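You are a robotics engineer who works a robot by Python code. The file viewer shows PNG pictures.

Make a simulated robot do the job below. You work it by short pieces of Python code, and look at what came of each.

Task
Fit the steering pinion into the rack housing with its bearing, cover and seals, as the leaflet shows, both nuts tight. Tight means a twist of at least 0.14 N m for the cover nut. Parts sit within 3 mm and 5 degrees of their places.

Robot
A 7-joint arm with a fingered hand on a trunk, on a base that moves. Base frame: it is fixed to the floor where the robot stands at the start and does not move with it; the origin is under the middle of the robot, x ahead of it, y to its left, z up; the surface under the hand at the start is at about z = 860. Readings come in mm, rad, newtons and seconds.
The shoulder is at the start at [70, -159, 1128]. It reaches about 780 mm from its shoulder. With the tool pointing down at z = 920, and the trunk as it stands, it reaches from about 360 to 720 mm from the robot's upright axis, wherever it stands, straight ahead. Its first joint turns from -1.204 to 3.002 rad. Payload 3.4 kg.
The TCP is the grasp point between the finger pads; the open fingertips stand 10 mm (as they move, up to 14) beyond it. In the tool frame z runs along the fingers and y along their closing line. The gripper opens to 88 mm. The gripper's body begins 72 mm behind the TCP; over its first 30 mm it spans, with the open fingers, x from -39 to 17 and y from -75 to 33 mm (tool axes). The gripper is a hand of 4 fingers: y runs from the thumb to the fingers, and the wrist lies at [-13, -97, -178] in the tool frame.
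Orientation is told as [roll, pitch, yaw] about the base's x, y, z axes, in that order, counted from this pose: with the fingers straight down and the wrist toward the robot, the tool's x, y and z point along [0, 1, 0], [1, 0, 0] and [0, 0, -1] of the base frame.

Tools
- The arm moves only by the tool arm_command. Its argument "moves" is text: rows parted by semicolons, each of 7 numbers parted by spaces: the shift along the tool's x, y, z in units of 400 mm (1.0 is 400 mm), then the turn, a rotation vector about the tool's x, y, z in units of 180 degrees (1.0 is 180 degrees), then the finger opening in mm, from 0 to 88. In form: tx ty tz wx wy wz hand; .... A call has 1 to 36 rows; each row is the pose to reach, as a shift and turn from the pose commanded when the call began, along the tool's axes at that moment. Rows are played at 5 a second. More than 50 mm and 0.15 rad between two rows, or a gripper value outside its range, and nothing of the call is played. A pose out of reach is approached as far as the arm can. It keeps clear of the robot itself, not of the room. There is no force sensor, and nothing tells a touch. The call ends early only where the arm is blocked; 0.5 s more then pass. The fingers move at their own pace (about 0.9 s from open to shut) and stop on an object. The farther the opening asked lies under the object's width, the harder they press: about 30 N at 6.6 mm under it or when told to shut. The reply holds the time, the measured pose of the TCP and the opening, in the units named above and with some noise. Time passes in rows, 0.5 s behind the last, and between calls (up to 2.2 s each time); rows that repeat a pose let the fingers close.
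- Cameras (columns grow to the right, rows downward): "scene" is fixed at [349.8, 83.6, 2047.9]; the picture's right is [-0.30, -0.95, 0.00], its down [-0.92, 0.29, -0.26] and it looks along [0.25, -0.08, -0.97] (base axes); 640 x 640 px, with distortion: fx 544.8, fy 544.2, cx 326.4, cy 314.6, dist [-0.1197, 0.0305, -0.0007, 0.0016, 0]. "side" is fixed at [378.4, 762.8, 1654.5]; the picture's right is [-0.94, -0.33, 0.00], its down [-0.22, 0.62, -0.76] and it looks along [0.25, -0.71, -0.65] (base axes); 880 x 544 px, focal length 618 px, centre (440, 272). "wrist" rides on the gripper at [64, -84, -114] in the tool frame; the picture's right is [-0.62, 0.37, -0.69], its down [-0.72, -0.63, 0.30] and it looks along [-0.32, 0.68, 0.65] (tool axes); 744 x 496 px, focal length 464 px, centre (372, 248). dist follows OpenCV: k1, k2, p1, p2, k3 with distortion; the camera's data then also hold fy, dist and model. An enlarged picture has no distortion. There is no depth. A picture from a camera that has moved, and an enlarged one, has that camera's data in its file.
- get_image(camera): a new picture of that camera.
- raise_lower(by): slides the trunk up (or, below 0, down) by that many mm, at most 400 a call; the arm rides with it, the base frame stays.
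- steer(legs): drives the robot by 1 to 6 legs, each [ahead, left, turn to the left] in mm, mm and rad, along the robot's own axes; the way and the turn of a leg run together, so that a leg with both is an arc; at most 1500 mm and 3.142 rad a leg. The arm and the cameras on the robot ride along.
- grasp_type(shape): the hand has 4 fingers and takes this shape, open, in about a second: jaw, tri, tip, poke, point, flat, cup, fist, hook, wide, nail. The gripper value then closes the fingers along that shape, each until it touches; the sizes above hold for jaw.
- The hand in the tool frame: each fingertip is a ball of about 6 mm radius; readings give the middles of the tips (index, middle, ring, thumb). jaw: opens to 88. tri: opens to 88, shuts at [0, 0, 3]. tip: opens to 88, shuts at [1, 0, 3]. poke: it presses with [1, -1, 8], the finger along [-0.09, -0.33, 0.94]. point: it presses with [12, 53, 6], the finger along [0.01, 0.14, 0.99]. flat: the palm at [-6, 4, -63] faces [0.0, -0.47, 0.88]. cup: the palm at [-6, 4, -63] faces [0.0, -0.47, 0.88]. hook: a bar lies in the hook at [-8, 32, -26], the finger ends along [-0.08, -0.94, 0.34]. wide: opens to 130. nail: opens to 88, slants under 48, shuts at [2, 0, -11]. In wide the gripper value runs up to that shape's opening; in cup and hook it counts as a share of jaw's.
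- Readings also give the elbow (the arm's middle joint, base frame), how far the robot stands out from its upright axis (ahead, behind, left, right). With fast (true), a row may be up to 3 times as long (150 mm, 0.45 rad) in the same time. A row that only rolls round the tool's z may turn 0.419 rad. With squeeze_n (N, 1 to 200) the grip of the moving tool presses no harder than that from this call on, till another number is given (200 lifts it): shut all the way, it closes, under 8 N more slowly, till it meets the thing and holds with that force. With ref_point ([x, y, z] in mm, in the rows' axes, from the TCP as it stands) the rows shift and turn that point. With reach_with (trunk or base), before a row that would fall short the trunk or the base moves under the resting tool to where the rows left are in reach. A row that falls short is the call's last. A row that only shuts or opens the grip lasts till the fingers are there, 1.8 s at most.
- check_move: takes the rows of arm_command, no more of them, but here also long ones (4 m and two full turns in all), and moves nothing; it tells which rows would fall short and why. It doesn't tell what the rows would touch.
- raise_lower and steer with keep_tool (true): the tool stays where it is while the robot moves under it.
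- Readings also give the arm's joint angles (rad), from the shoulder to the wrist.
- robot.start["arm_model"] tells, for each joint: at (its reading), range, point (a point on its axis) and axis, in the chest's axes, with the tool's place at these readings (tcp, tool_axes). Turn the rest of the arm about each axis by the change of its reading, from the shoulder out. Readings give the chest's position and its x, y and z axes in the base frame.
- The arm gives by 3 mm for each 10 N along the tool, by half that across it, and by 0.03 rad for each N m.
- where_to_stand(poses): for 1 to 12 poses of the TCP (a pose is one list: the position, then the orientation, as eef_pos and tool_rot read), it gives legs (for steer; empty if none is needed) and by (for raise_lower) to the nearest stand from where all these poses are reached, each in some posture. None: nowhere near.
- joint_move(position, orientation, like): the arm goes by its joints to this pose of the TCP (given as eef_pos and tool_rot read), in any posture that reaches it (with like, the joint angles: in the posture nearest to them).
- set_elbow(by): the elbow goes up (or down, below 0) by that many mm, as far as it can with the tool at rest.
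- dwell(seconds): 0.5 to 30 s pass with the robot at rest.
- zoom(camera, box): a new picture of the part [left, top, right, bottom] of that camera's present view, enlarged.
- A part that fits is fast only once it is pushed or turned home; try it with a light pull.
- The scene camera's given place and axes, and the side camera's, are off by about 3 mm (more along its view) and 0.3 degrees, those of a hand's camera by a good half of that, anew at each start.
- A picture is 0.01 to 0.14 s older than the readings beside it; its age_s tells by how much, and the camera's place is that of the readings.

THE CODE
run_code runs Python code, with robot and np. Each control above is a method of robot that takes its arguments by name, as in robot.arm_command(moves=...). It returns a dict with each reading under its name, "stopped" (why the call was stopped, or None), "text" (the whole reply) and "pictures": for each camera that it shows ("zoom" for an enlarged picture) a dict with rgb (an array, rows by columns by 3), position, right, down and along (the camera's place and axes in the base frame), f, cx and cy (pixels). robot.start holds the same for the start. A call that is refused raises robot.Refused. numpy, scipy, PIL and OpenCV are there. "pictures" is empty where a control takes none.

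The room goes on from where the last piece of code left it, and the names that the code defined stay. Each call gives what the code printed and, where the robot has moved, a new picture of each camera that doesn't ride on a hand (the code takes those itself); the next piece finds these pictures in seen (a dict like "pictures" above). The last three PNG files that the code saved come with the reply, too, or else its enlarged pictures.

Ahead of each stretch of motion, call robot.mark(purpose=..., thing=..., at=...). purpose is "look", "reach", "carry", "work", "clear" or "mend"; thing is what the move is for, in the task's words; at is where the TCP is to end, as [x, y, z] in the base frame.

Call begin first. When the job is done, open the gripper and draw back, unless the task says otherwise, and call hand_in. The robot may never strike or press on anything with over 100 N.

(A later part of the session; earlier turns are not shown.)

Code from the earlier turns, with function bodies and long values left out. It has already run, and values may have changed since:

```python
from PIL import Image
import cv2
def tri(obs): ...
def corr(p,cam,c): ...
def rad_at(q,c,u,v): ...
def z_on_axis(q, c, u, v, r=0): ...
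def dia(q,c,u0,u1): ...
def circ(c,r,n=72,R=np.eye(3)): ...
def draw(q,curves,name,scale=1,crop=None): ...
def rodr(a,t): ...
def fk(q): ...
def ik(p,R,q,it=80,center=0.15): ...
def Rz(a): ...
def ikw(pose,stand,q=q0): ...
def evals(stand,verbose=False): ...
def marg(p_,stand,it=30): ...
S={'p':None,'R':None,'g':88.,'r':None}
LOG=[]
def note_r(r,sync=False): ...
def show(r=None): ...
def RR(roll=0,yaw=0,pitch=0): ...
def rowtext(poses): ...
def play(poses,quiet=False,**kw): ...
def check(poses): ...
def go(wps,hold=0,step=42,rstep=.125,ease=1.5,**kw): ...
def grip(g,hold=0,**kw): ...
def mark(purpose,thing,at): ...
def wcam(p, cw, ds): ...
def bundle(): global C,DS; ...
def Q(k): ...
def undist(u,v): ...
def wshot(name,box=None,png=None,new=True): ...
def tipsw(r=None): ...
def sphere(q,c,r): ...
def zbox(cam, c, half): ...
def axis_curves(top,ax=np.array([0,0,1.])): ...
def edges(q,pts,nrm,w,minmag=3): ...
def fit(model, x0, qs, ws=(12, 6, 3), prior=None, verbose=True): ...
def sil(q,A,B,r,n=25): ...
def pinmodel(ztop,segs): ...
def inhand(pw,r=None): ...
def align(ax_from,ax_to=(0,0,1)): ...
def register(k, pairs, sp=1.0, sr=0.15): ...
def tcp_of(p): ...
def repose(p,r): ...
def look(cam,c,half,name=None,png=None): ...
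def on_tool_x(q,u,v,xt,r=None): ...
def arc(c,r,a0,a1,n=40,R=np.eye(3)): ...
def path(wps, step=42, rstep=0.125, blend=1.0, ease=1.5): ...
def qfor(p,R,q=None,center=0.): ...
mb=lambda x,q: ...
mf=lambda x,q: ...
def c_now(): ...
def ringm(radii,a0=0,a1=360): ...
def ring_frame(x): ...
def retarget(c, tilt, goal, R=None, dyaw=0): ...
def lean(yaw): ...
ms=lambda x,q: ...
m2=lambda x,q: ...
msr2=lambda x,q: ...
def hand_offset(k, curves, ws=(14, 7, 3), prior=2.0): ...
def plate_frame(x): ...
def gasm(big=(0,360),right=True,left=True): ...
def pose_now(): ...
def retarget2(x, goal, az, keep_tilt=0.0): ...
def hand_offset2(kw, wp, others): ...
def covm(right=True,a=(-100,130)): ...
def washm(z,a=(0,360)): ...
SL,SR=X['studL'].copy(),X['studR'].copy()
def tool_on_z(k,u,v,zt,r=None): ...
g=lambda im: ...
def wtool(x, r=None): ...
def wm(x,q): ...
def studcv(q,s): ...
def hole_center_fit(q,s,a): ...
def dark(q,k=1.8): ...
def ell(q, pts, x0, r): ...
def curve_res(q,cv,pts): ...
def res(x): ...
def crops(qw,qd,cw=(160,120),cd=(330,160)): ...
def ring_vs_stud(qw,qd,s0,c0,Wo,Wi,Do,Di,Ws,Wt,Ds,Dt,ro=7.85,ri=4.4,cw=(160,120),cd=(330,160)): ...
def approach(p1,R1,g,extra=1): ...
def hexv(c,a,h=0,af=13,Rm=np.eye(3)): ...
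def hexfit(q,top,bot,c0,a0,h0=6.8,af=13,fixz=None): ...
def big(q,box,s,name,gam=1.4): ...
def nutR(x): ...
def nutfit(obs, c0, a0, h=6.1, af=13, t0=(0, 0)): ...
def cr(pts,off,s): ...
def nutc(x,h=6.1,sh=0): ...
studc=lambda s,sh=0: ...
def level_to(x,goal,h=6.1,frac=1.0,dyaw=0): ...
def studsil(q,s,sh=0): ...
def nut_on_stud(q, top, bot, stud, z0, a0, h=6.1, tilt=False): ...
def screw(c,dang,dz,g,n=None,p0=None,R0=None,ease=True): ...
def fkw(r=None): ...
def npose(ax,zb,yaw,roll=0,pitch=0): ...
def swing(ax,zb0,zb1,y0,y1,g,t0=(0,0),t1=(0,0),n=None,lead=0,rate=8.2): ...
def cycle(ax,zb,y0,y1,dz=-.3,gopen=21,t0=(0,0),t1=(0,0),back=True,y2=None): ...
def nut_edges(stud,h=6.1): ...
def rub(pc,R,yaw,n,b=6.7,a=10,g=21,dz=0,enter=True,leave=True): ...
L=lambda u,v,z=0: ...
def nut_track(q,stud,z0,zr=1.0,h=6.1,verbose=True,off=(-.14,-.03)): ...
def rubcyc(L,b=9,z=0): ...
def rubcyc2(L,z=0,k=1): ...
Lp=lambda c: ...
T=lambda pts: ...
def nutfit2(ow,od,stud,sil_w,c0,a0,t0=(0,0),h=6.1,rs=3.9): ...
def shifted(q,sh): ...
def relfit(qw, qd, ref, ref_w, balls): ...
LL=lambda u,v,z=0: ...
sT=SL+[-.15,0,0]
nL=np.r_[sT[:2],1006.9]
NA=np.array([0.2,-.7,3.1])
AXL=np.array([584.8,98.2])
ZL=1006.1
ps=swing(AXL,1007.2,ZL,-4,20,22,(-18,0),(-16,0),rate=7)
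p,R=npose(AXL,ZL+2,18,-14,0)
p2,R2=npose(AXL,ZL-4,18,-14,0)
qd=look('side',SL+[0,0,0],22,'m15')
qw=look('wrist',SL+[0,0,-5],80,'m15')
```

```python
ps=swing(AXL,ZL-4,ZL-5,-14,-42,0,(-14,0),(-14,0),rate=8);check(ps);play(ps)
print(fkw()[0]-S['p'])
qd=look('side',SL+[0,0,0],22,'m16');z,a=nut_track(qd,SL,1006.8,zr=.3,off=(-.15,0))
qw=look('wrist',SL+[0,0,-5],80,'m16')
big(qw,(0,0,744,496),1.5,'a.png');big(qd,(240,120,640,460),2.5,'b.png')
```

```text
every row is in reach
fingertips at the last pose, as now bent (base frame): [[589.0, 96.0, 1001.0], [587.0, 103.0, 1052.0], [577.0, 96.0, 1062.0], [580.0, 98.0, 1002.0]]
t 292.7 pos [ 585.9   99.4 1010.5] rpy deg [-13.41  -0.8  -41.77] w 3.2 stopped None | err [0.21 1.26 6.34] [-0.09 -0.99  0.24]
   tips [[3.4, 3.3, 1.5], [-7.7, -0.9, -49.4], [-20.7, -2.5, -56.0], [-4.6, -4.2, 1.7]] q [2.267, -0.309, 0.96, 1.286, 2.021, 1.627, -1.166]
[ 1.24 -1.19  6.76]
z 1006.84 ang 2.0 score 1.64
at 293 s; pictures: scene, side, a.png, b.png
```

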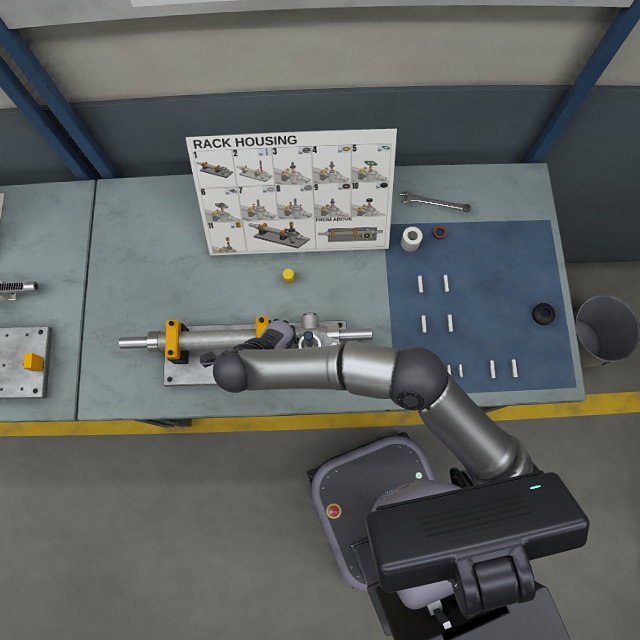

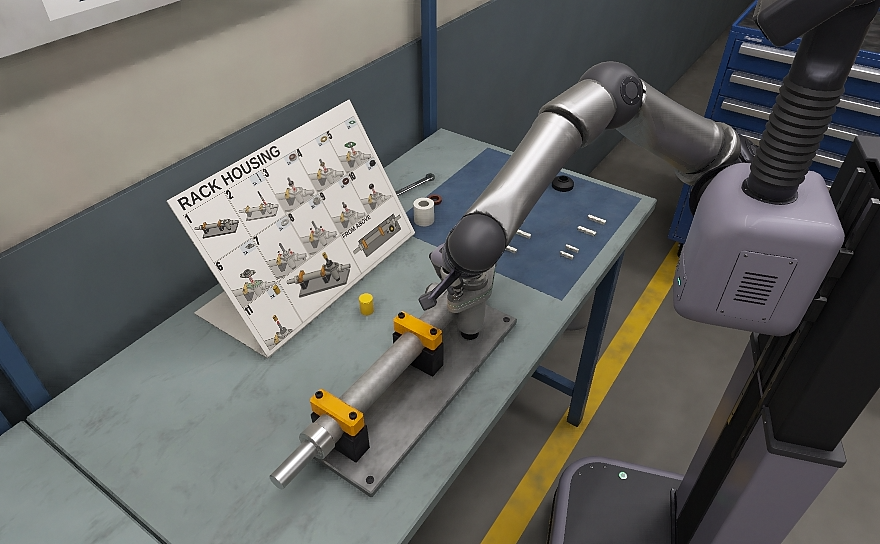

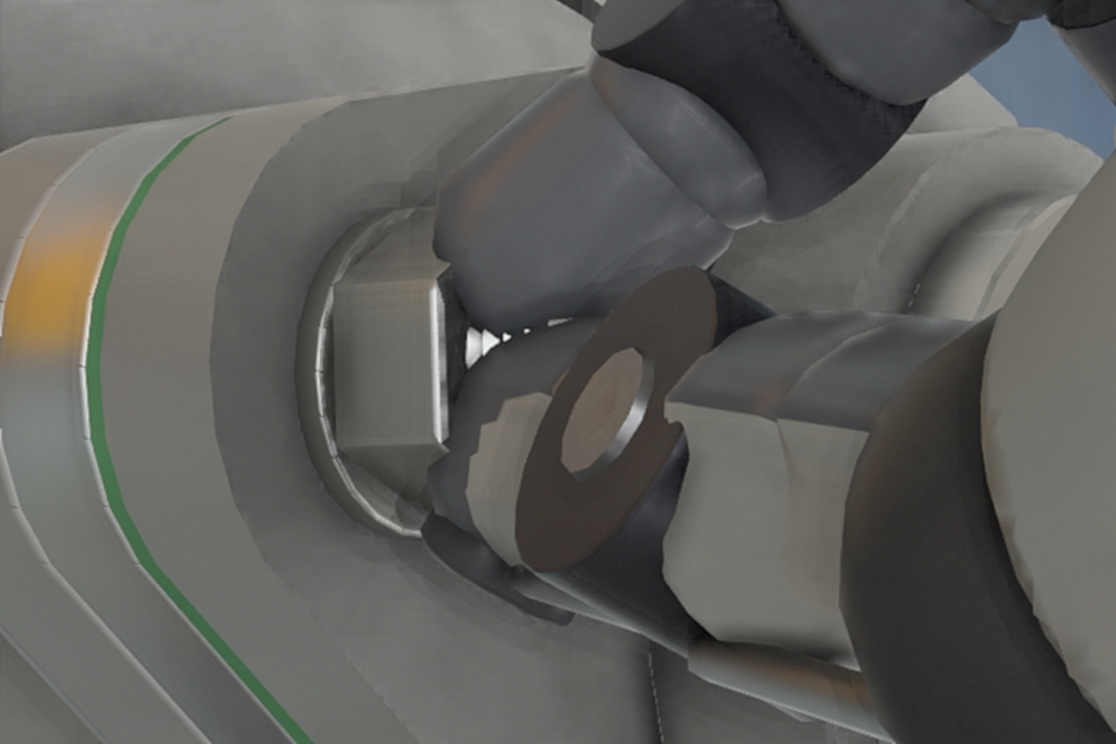

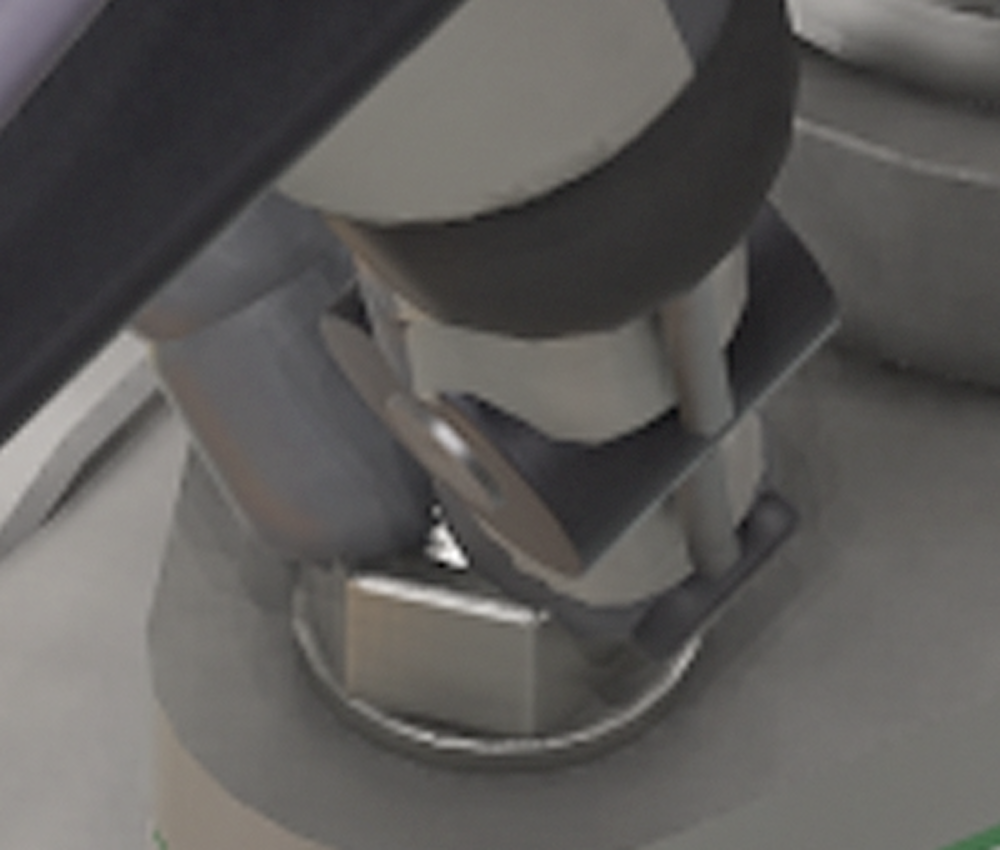

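```python
qs=look('scene',(812,-352,865),45,'sp')
Image.fromarray(cv2.resize(dark(qs,1.5)['rgb'][220:420],None,fx=2,fy=2,interpolation=cv2.INTER_CUBIC)).save('a.png')
q1=look('scene',(790,-425,866),12,'sp1');big(q1,(0,0,640,640),1,'b.png',1.6)
q2=look('side',(790,-425,866),14,'sp2');big(q2,(0,0,880,544),1,'c.png',1.6)
```

```text
at 293 s; pictures: a.png, b.png, c.png
```

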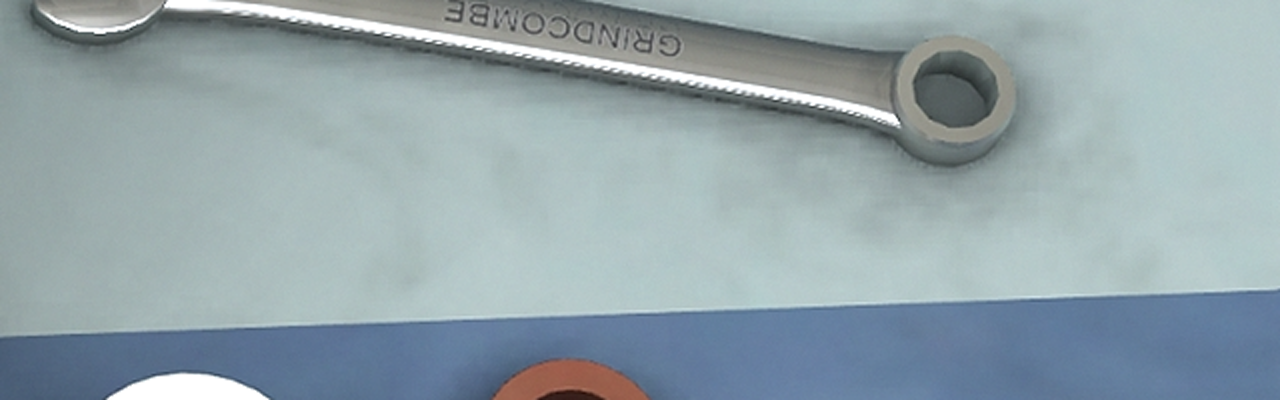

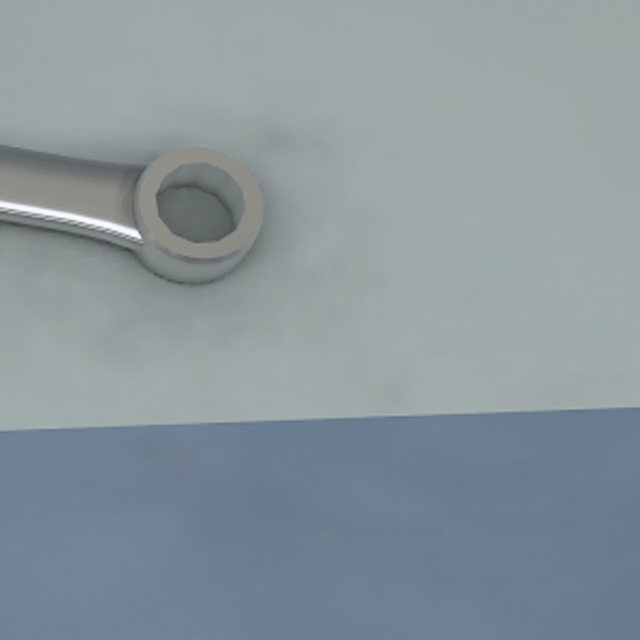

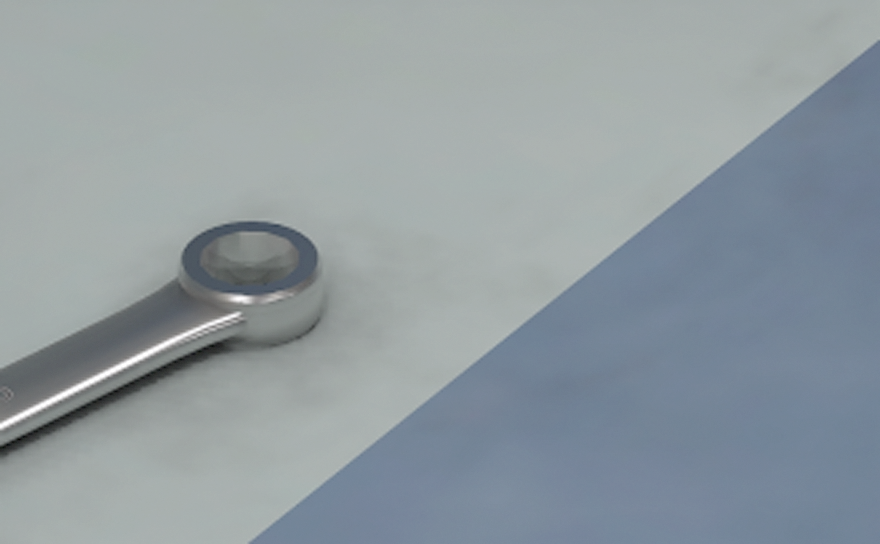

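```python
p,R=npose(AXL,ZL+1.5,-42,-14,0)
ps=[(p,R,22),(p,R,22)]+swing(AXL,ZL+1.5,ZL,-42,36,22,(-14,0),(-20,0),rate=8)
check(ps);play(ps)
qd=look('side',SL+[0,0,0],22,'m17');z,a=nut_track(qd,SL,1006.8,zr=.3,off=(-.15,0))
qw=look('wrist',SL+[0,0,-5],80,'m17');qd2=look('side',SL+[0,0,-3],30,'m17b')
big(qw,(0,0,744,496),1.5,'a.png');big(qd2,(140,20,740,520),1.5,'b.png')
```

```text
every row is in reach
fingertips at the last pose, as now bent (base frame): [[585.0, 103.0, 1006.0], [577.0, 107.0, 1058.0], [582.0, 97.0, 1068.0], [584.0, 93.0, 1008.0]]
t 295.9 pos [ 583.8   99.5 1008.1] rpy deg [-20.11  -0.4   35.92] w 25.4 stopped None | err [-1.05  0.18 -0.98] [ 0.15 -0.39 -0.08]
   tips [[-0.4, 16.6, 3.2], [-7.8, -2.7, -39.9], [-21.3, -5.5, -46.4], [-1.0, -17.7, 1.7]] q [2.363, 0.079, 1.042, 1.915, 1.422, 0.976, -1.915]
z 1006.84 ang 59.0 score 2.40
at 296 s; pictures: scene, side, a.png, b.png
```

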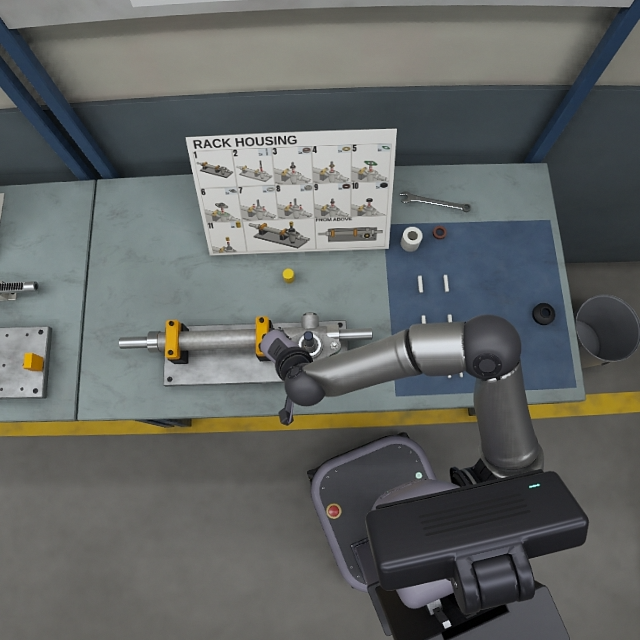

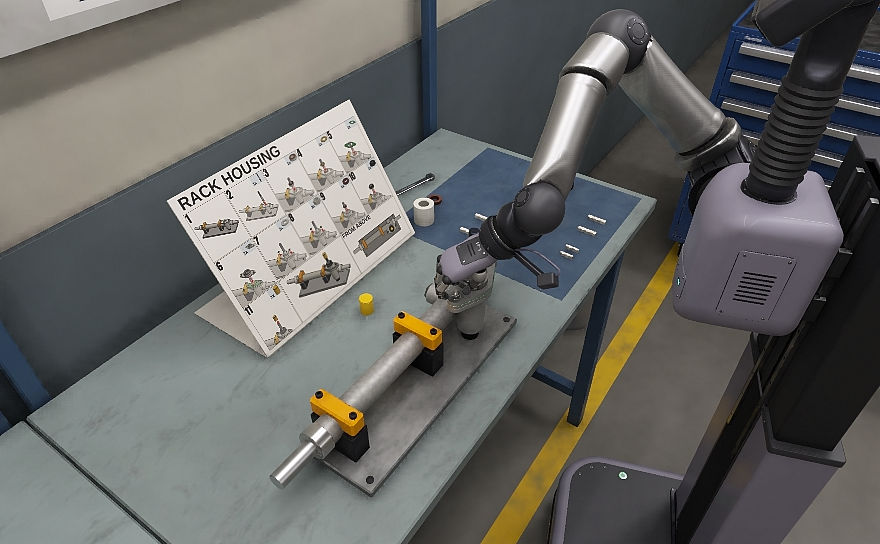

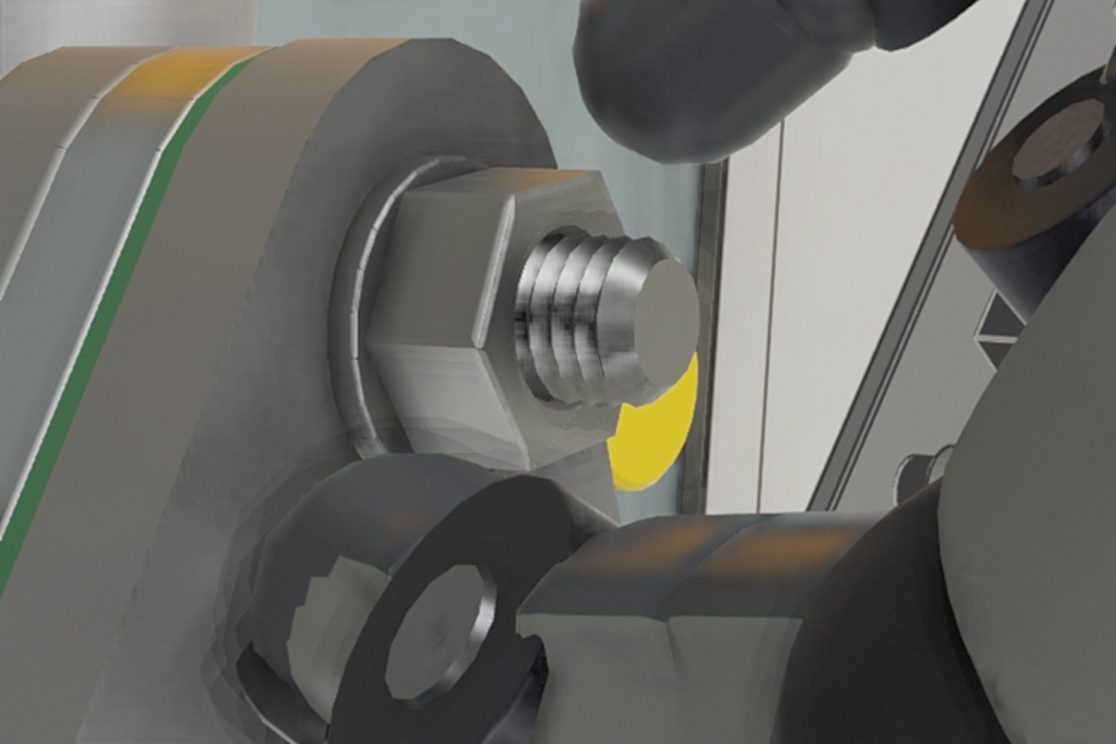

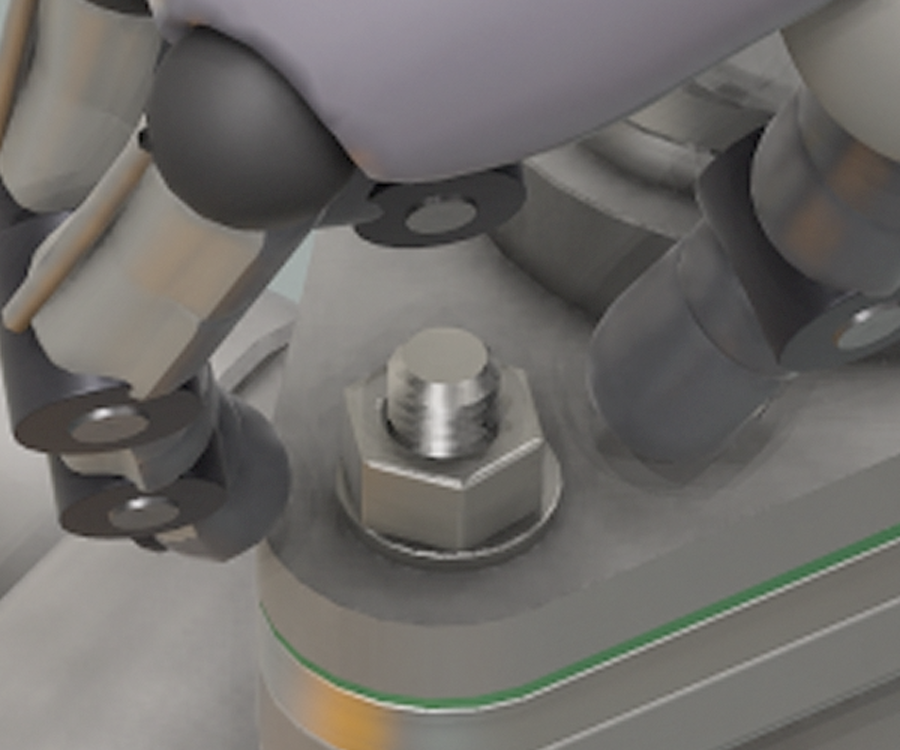

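```python
sb=cr([(215,485),(668,385)],(140,20),1.5)
off=relfit(qw,qd2,sT,np.array([667,323])/1.5,[(0,sb[0]),(3,sb[1])]);print('off',off)
Ry=Rz(np.radians(36)).T
for k,(a,b) in enumerate(zip(cr([(678,57),(405,607)],(0,0),1.5),sb)):
    c,e=tri([(shifted(qw,off),*a),(qd2,*b)]);print(Ry@(c-nL),e,'tool',inhand(c-off),'by reading',Ry@(tipsw()[[0,3][k]]+off-nL))
print(S['p']+S['R']@NA, fkw()[0]-S['p'])
```

```text
off [ 0.96 -1.56  0.99]
[17.04  0.91 -0.96] [0.2, 0.2] tool [ 0.6  16.26  3.26] by reading [17.37 -0.01 -0.56]
[-16.54  -0.03  -0.9 ] [0.41, 0.41] tool [ -0.42 -17.31   3.32] by reading [-16.94  -0.02   0.82]
[ 584.8   98.2 1006.1] [-0.7  -1.71  0.41]
at 296 s; pictures: none, as the robot has not moved
```

```python
p,R=npose(AXL,ZL-1.5,36,-20,0)
play([(p,R,22),(p,R,0)],squeeze_n=11)
qd=look('side',SL+[0,0,0],22,'m18');z,a=nut_track(qd,SL,1006.8,zr=.2,off=(-.15,0))
big(qd,(240,120,640,460),2,'a.png');print(fkw()[0]-S['p'])
play(swing(AXL,ZL-1.5,ZL-2.5,36,12,0,(-20,0),(-19,0),rate=8))
print(fkw()[0]-S['p'])
qd=look('side',SL+[0,0,0],22,'m19');z,a=nut_track(qd,SL,1006.8,zr=.2,off=(-.15,0))
qw=look('wrist',SL+[0,0,-5],80,'m19')
big(qd,(240,120,640,460),2,'b.png');big(qw,(0,0,744,496),1.5,'c.png')
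```

```text
t 297.5 pos [ 583.   100.5 1010.2] rpy deg [-20.11  -0.46  35.87] w 3.2 stopped None | err [-1.85  1.18  2.62] [ 0.18 -0.44 -0.13]
   tips [[0.0, 11.4, 4.1], [-7.8, -2.7, -39.9], [-21.3, -5.5, -46.4], [-0.7, -7.0, 3.2]] q [2.365, 0.075, 1.044, 1.913, 1.426, 0.979, -1.913]
z 1006.73 ang 0.5 score 1.55
[-1.39 -0.82  2.54]
t 298.8 pos [ 584.2  101.4 1011.2] rpy deg [-18.96  -0.69  12.38] w 1.2 stopped None | err [-1.11  2.25  4.6 ] [ 0.18 -0.66  0.38]
   tips [[1.0, 5.3, 3.2], [-7.3, -2.4, -47.5], [-21.1, -5.1, -52.6], [-1.0, -5.4, 1.2]] q [2.36, -0.068, 1.049, 1.749, 1.602, 1.208, -1.67]
[ 0.85 -0.4   5.72]
z 1006.64 ang 49.5 score 1.60
at 299 s; pictures: scene, side, a.png, b.png, c.png
```

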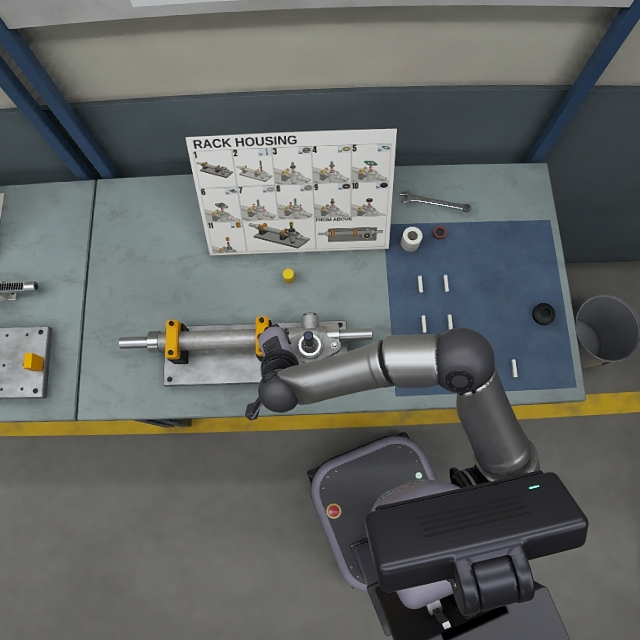

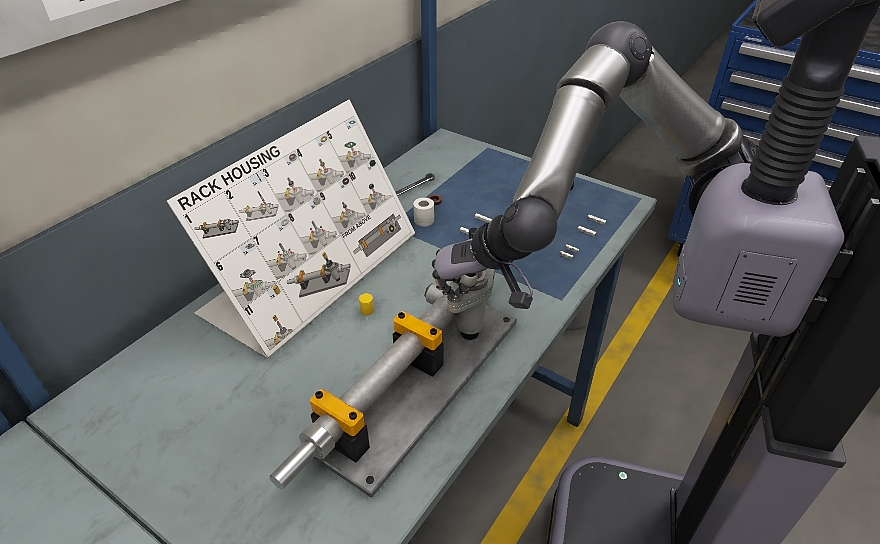

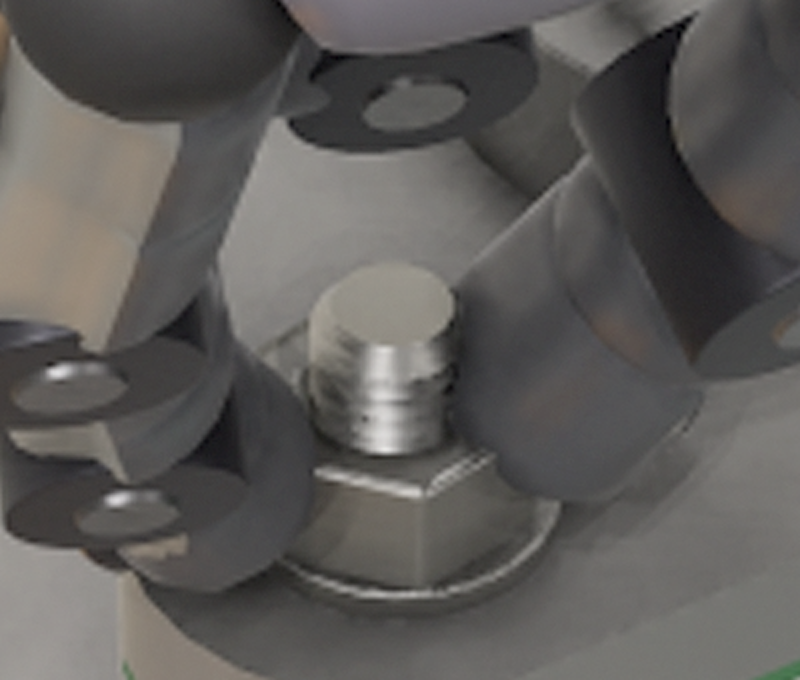

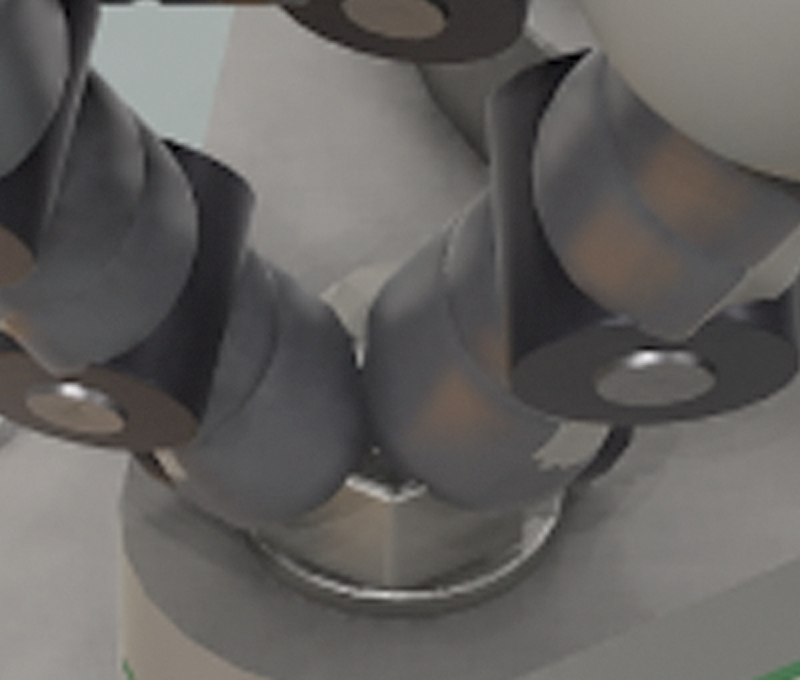

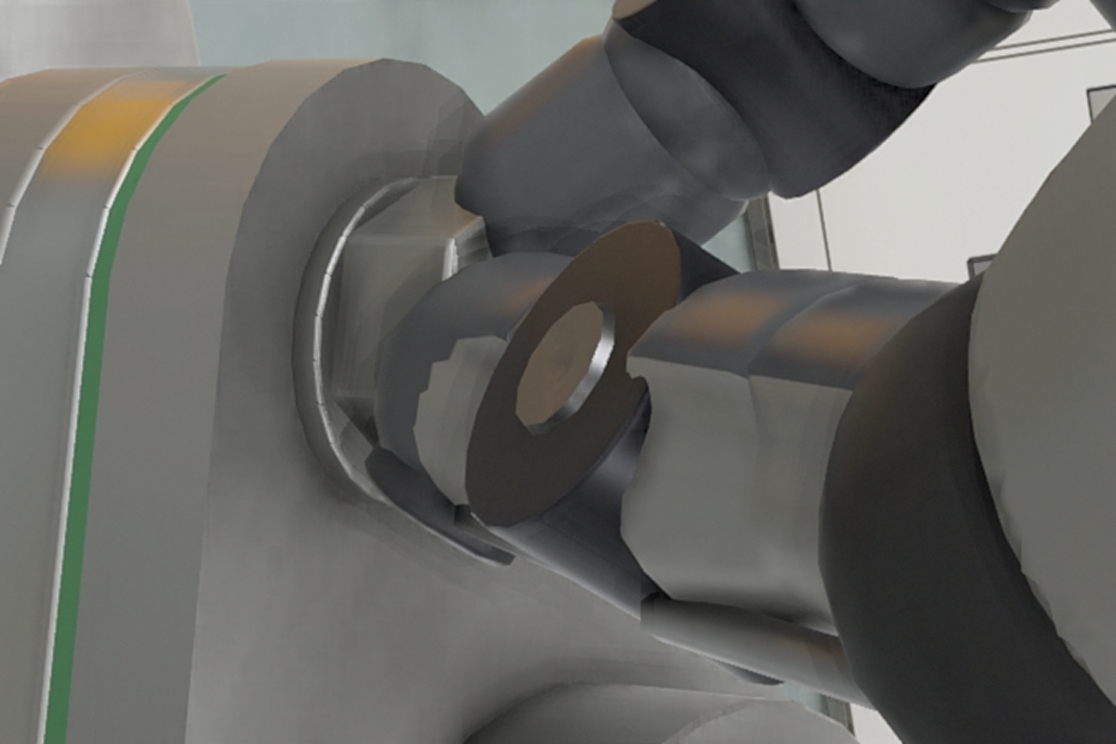

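```python
for r in LOG:
    if r.get('shape') in ('tri','jaw'): print(r['t'],r['shape'],r['gripper_width'],r['fingertips'])
```

```text
1.8 jaw 87.7 [[5.0, 49.1, 1.7], [-9.2, 49.9, 3.0], [-23.6, 49.9, -0.6], [0.6, -49.5, 1.0]]
5.4 jaw 47.9 [[4.4, 30.5, 3.8], [-8.5, 30.2, 2.5], [-22.5, 31.2, 0.2], [-0.1, -30.9, 2.5]]
7.8 jaw 15.0 [[3.7, 5.2, 1.0], [-9.4, 16.2, 3.3], [-23.3, 10.5, -0.2], [3.0, -3.1, -1.1]]
8.7 tri 80.9 [[6.7, 42.7, 4.1], [-7.4, 44.7, 3.7], [-22.9, -6.2, -44.4], [-0.1, -44.5, 3.1]]
14.4 tri 9.5 [[8.1, 9.0, 3.5], [-6.5, 11.3, 4.0], [-20.2, -6.1, -49.3], [0.9, -11.0, 1.9]]
16.4 tri 7.9 [[6.7, 9.3, 2.8], [-7.5, 11.9, 3.8], [-20.6, -3.9, -55.1], [0.9, -11.0, 1.9]]
19.9 tri 7.8 [[6.5, 8.2, 3.6], [-7.5, 11.9, 3.8], [-20.6, -3.9, -55.1], [0.9, -11.0, 1.9]]
21.9 tri 7.7 [[6.5, 8.2, 3.6], [-6.9, 12.4, 3.5], [-20.6, -3.9, -55.1], [0.9, -10.3, 1.4]]
23.5 tri 7.7 [[6.5, 8.2, 3.6], [-6.9, 12.4, 3.5], [-20.6, -3.9, -55.1], [0.9, -10.3, 1.4]]
24.2 tri 13.0 [[7.7, 10.3, 2.7], [-6.6, 15.5, 3.6], [-20.6, -3.9, -55.1], [-0.4, -15.1, 3.2]]
29.0 tri 79.8 [[7.1, 46.1, 2.3], [-6.9, 46.5, 2.3], [-20.0, -6.1, -47.2], [0.1, -46.7, 1.7]]
at 299 s; pictures: none, as the robot has not moved
```

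```python
qw17=Q('m17_wrist');qd17=Q('m17_side')
big(qw17,(200,80,500,340),4,'a.png',1.6);big(qd17,(330,200,550,440),4,'b.png',1.6)
q=look('side',SR+[0,0,-6],14,'r0');big(q,(240,80,640,460),2.4,'c.png',1.6)
nut_track(q,SR,1006.9,zr=.3)
```

```text
z 1007.36 ang 12.0 score 0.74
at 299 s; pictures: a.png, b.png, c.png
```

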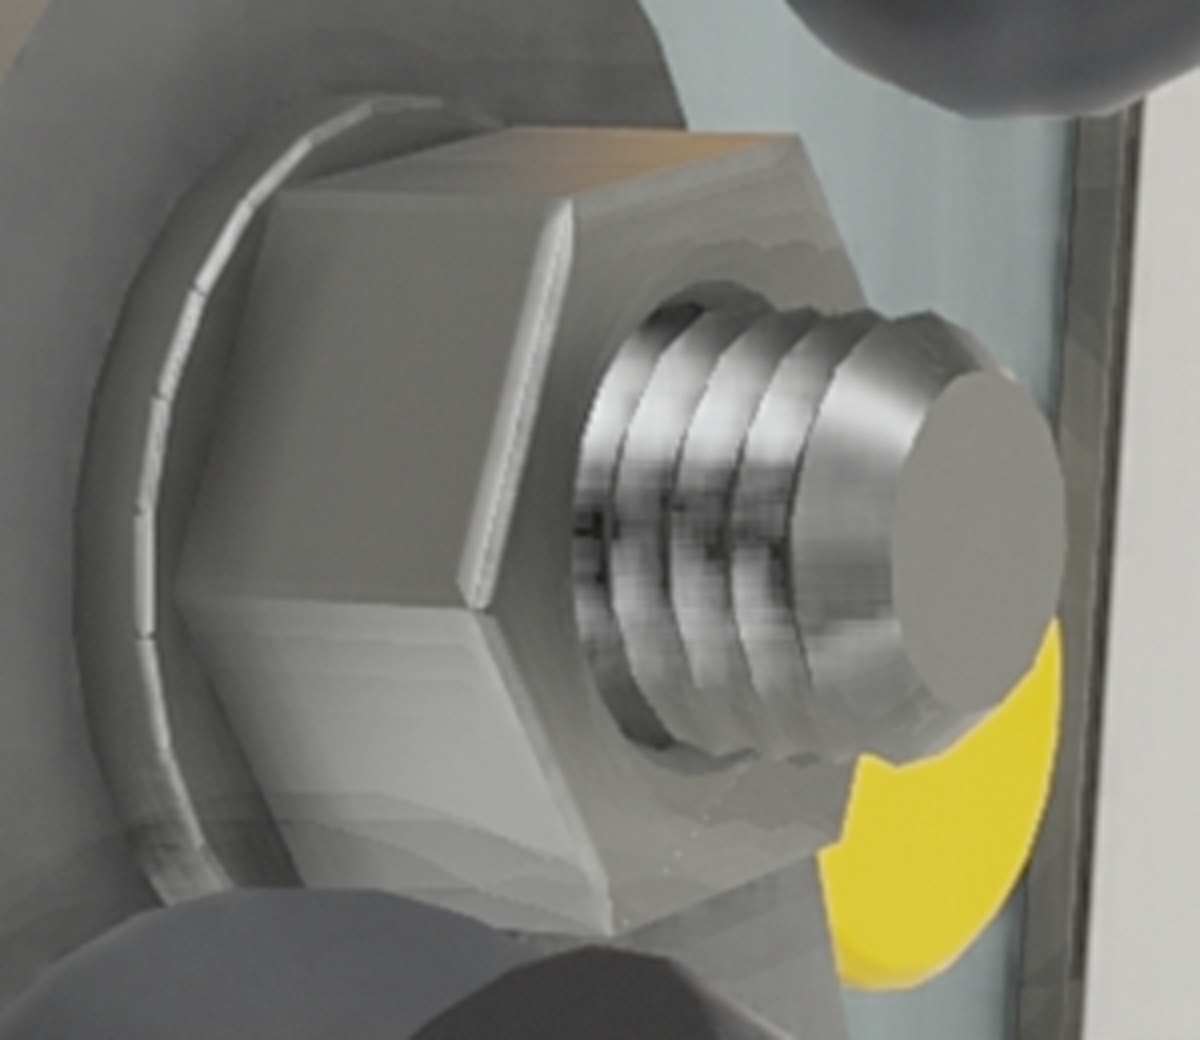

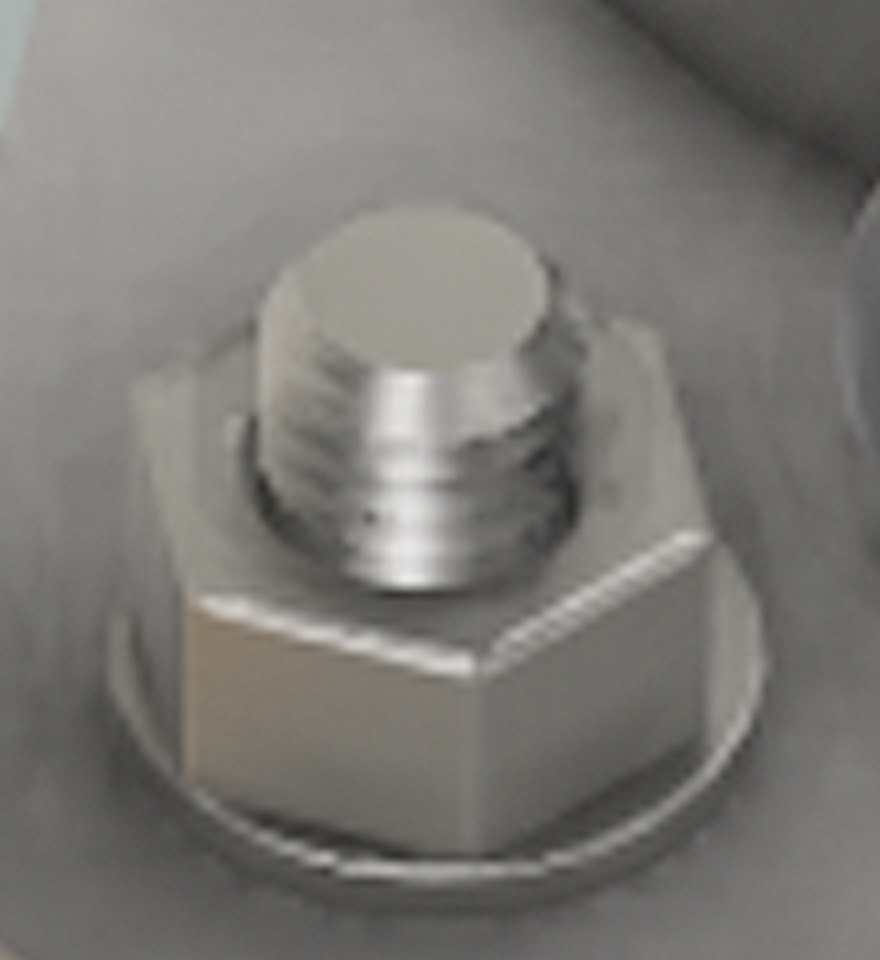

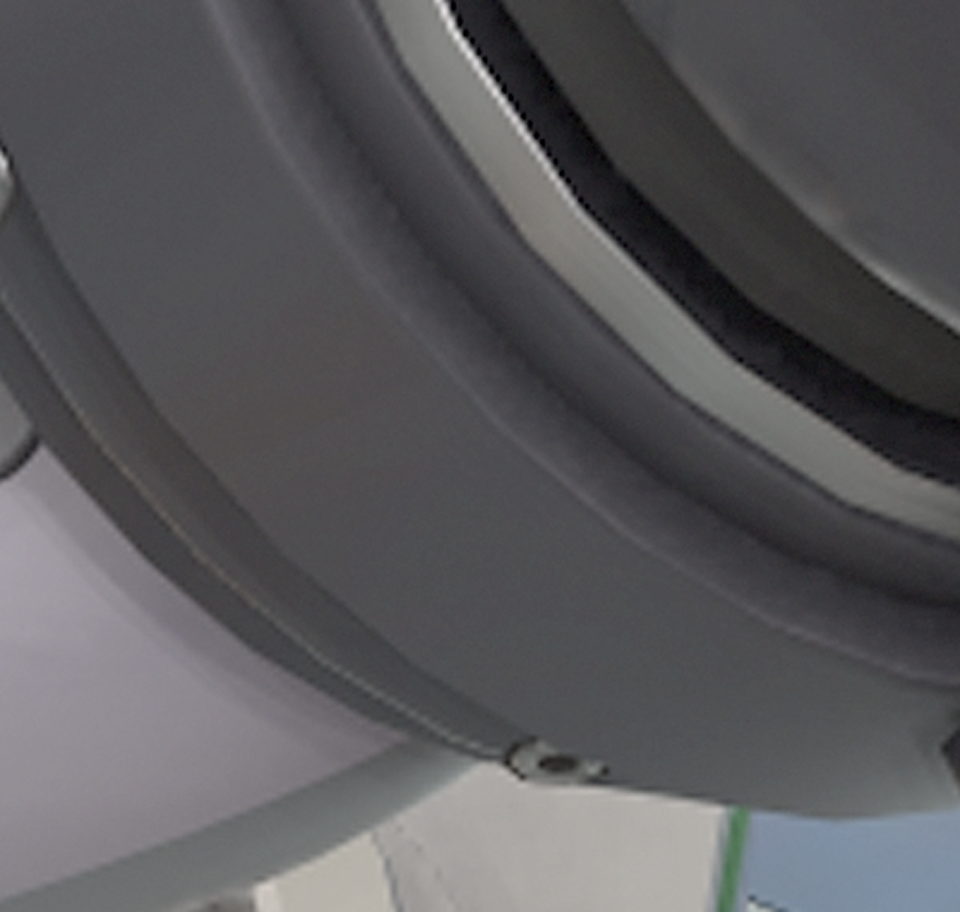

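```python
ax2=AXL+(Rz(np.radians(12))@[0,-1.6,0])[:2]
p,R=npose(ax2,ZL-4,12,-15,0);p2,R2=npose(ax2,ZL-6,12,-15,0)
play([(p,R,4),(p2,R2,4),(p2,R2,4),(p2,R2,4)],squeeze_n=200)
print(fkw()[0]-S['p'])
qd=look('side',SL+[0,0,0],22,'m20');z,a=nut_track(qd,SL,1006.8,zr=.2,off=(-.15,0))
qw=look('wrist',SL+[0,0,-5],80,'m20')
big(qd,(240,120,640,460),2,'b.png');big(qw,(0,0,744,496),1.5,'c.png')
```

```text
t 300.2 pos [ 584.    98.8 1009.5] rpy deg [-14.9   -0.34  11.86] w 7.5 stopped None | err [-1.69  1.42  6.35] [ 0.17 -0.32 -0.14]
   tips [[0.7, 8.1, 2.8], [-7.6, -3.4, -42.1], [-20.9, -5.7, -50.0], [-2.1, -5.6, 1.7]] q [2.353, -0.024, 1.051, 1.784, 1.588, 1.164, -1.63]
[-0.88  0.85  6.39]
z 1006.44 ang 14.0 score 1.47
at 300 s; pictures: scene, side, b.png, c.png
```

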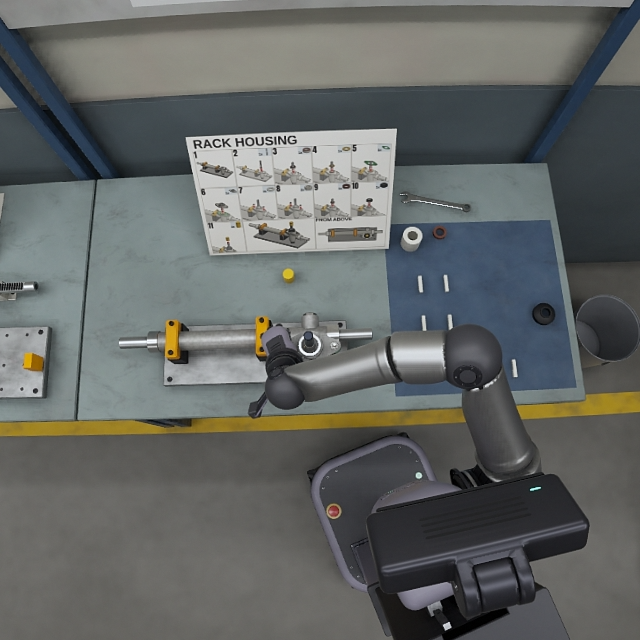

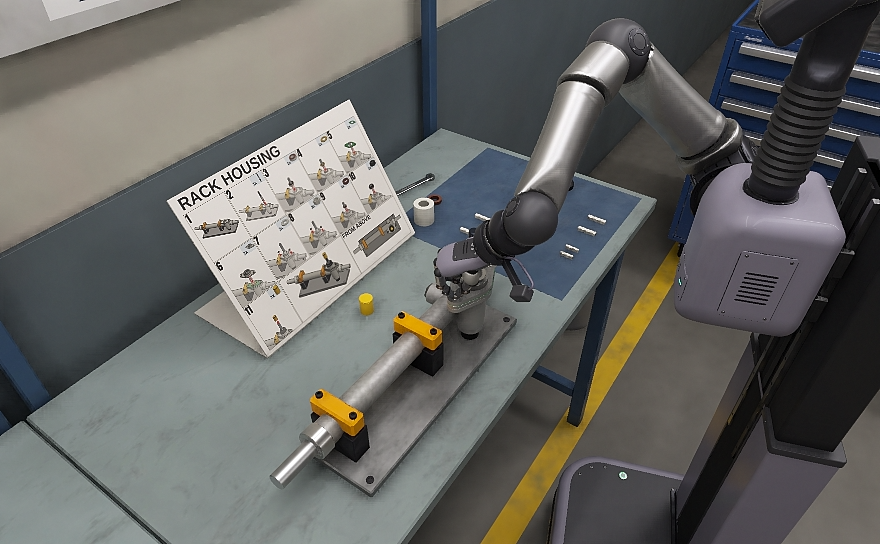

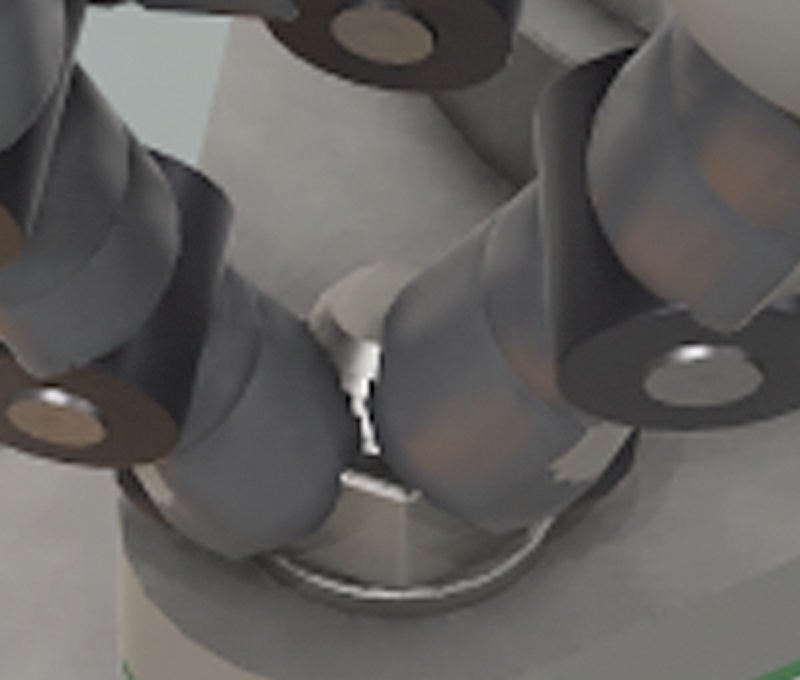

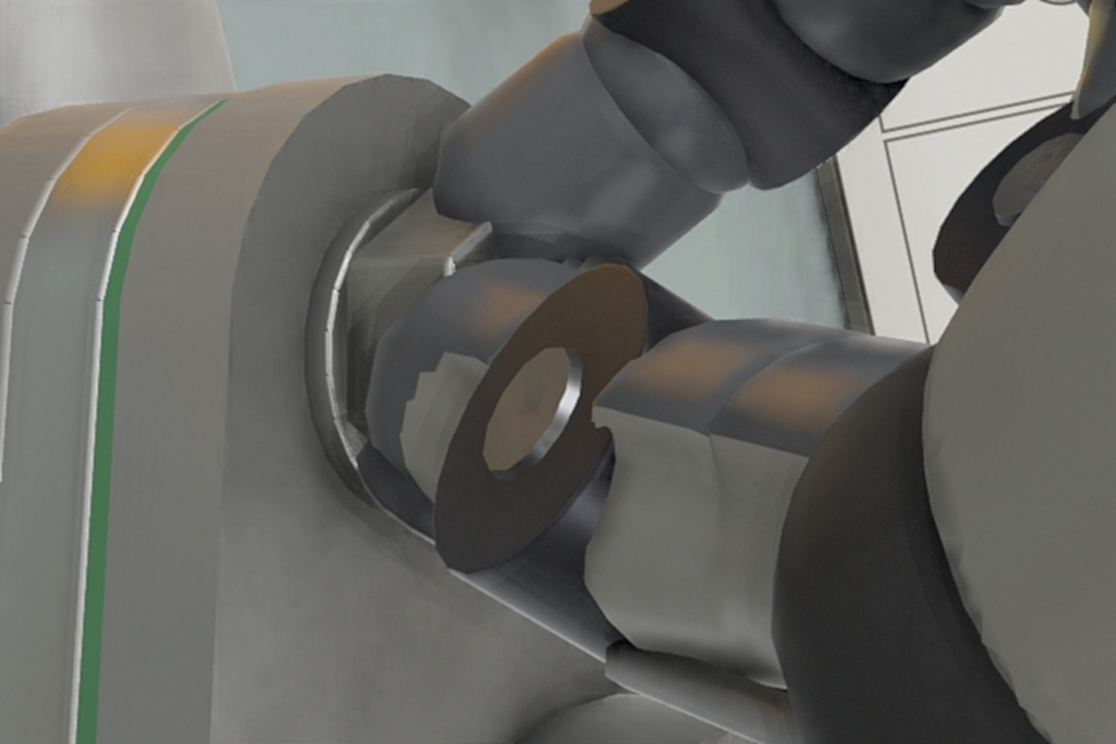

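```python
mark('mend','cover nut',npose(AXL,1021,8,-10,0)[0])
p,R=npose(AXL,ZL+1,12,-15,0);p2,R2=npose(AXL,1021,8,-10,0)
play([(p,R,22),(p+[0,0,6],RR(-13,10),22),(p2,R2,22)],quiet=True)
r=robot.grasp_type(shape='tri');note_r(r);S['g']=88;show(r)
play([(S['p'],S['R'],20)])
qd=look('side',SL+[0,0,0],22,'m21');z,a=nut_track(qd,SL,1006.8,zr=.2,off=(-.15,0))
qw=look('wrist',SL+[0,0,3],90,'m21');qd2=look('side',SL+[0,0,3],35,'m21b')
big(qw,(0,0,744,496),1.5,'a.png');big(qd2,(140,20,740,520),1.5,'b.png')
```

```text
t 302.6 pos [ 585.3   99.8 1024.7] rpy deg [-9.74 -0.06  8.08] w 79.1 stopped None | err [-0.15  1.16  0.61] [ 0.27 -0.02  0.08]
   tips [[6.5, 46.9, 3.4], [-9.3, 43.1, 2.9], [-20.4, -5.6, -46.4], [0.2, -48.9, 0.9]] q [2.368, 0.028, 1.075, 1.791, 1.621, 1.162, -1.581]
t 304.3 pos [ 585.3   99.8 1024.6] rpy deg [-9.74 -0.06  8.08] w 19.8 stopped None | err [-0.15  1.16  0.51] [ 0.27 -0.02  0.08]
   tips [[6.8, 16.3, 3.9], [-6.8, 15.8, 3.8], [-20.4, -5.6, -46.4], [0.5, -17.5, 3.5]] q [2.368, 0.028, 1.075, 1.791, 1.621, 1.162, -1.581]
z 1006.77 ang 56.0 score 2.43
at 304 s; pictures: scene, side, a.png, b.png
```

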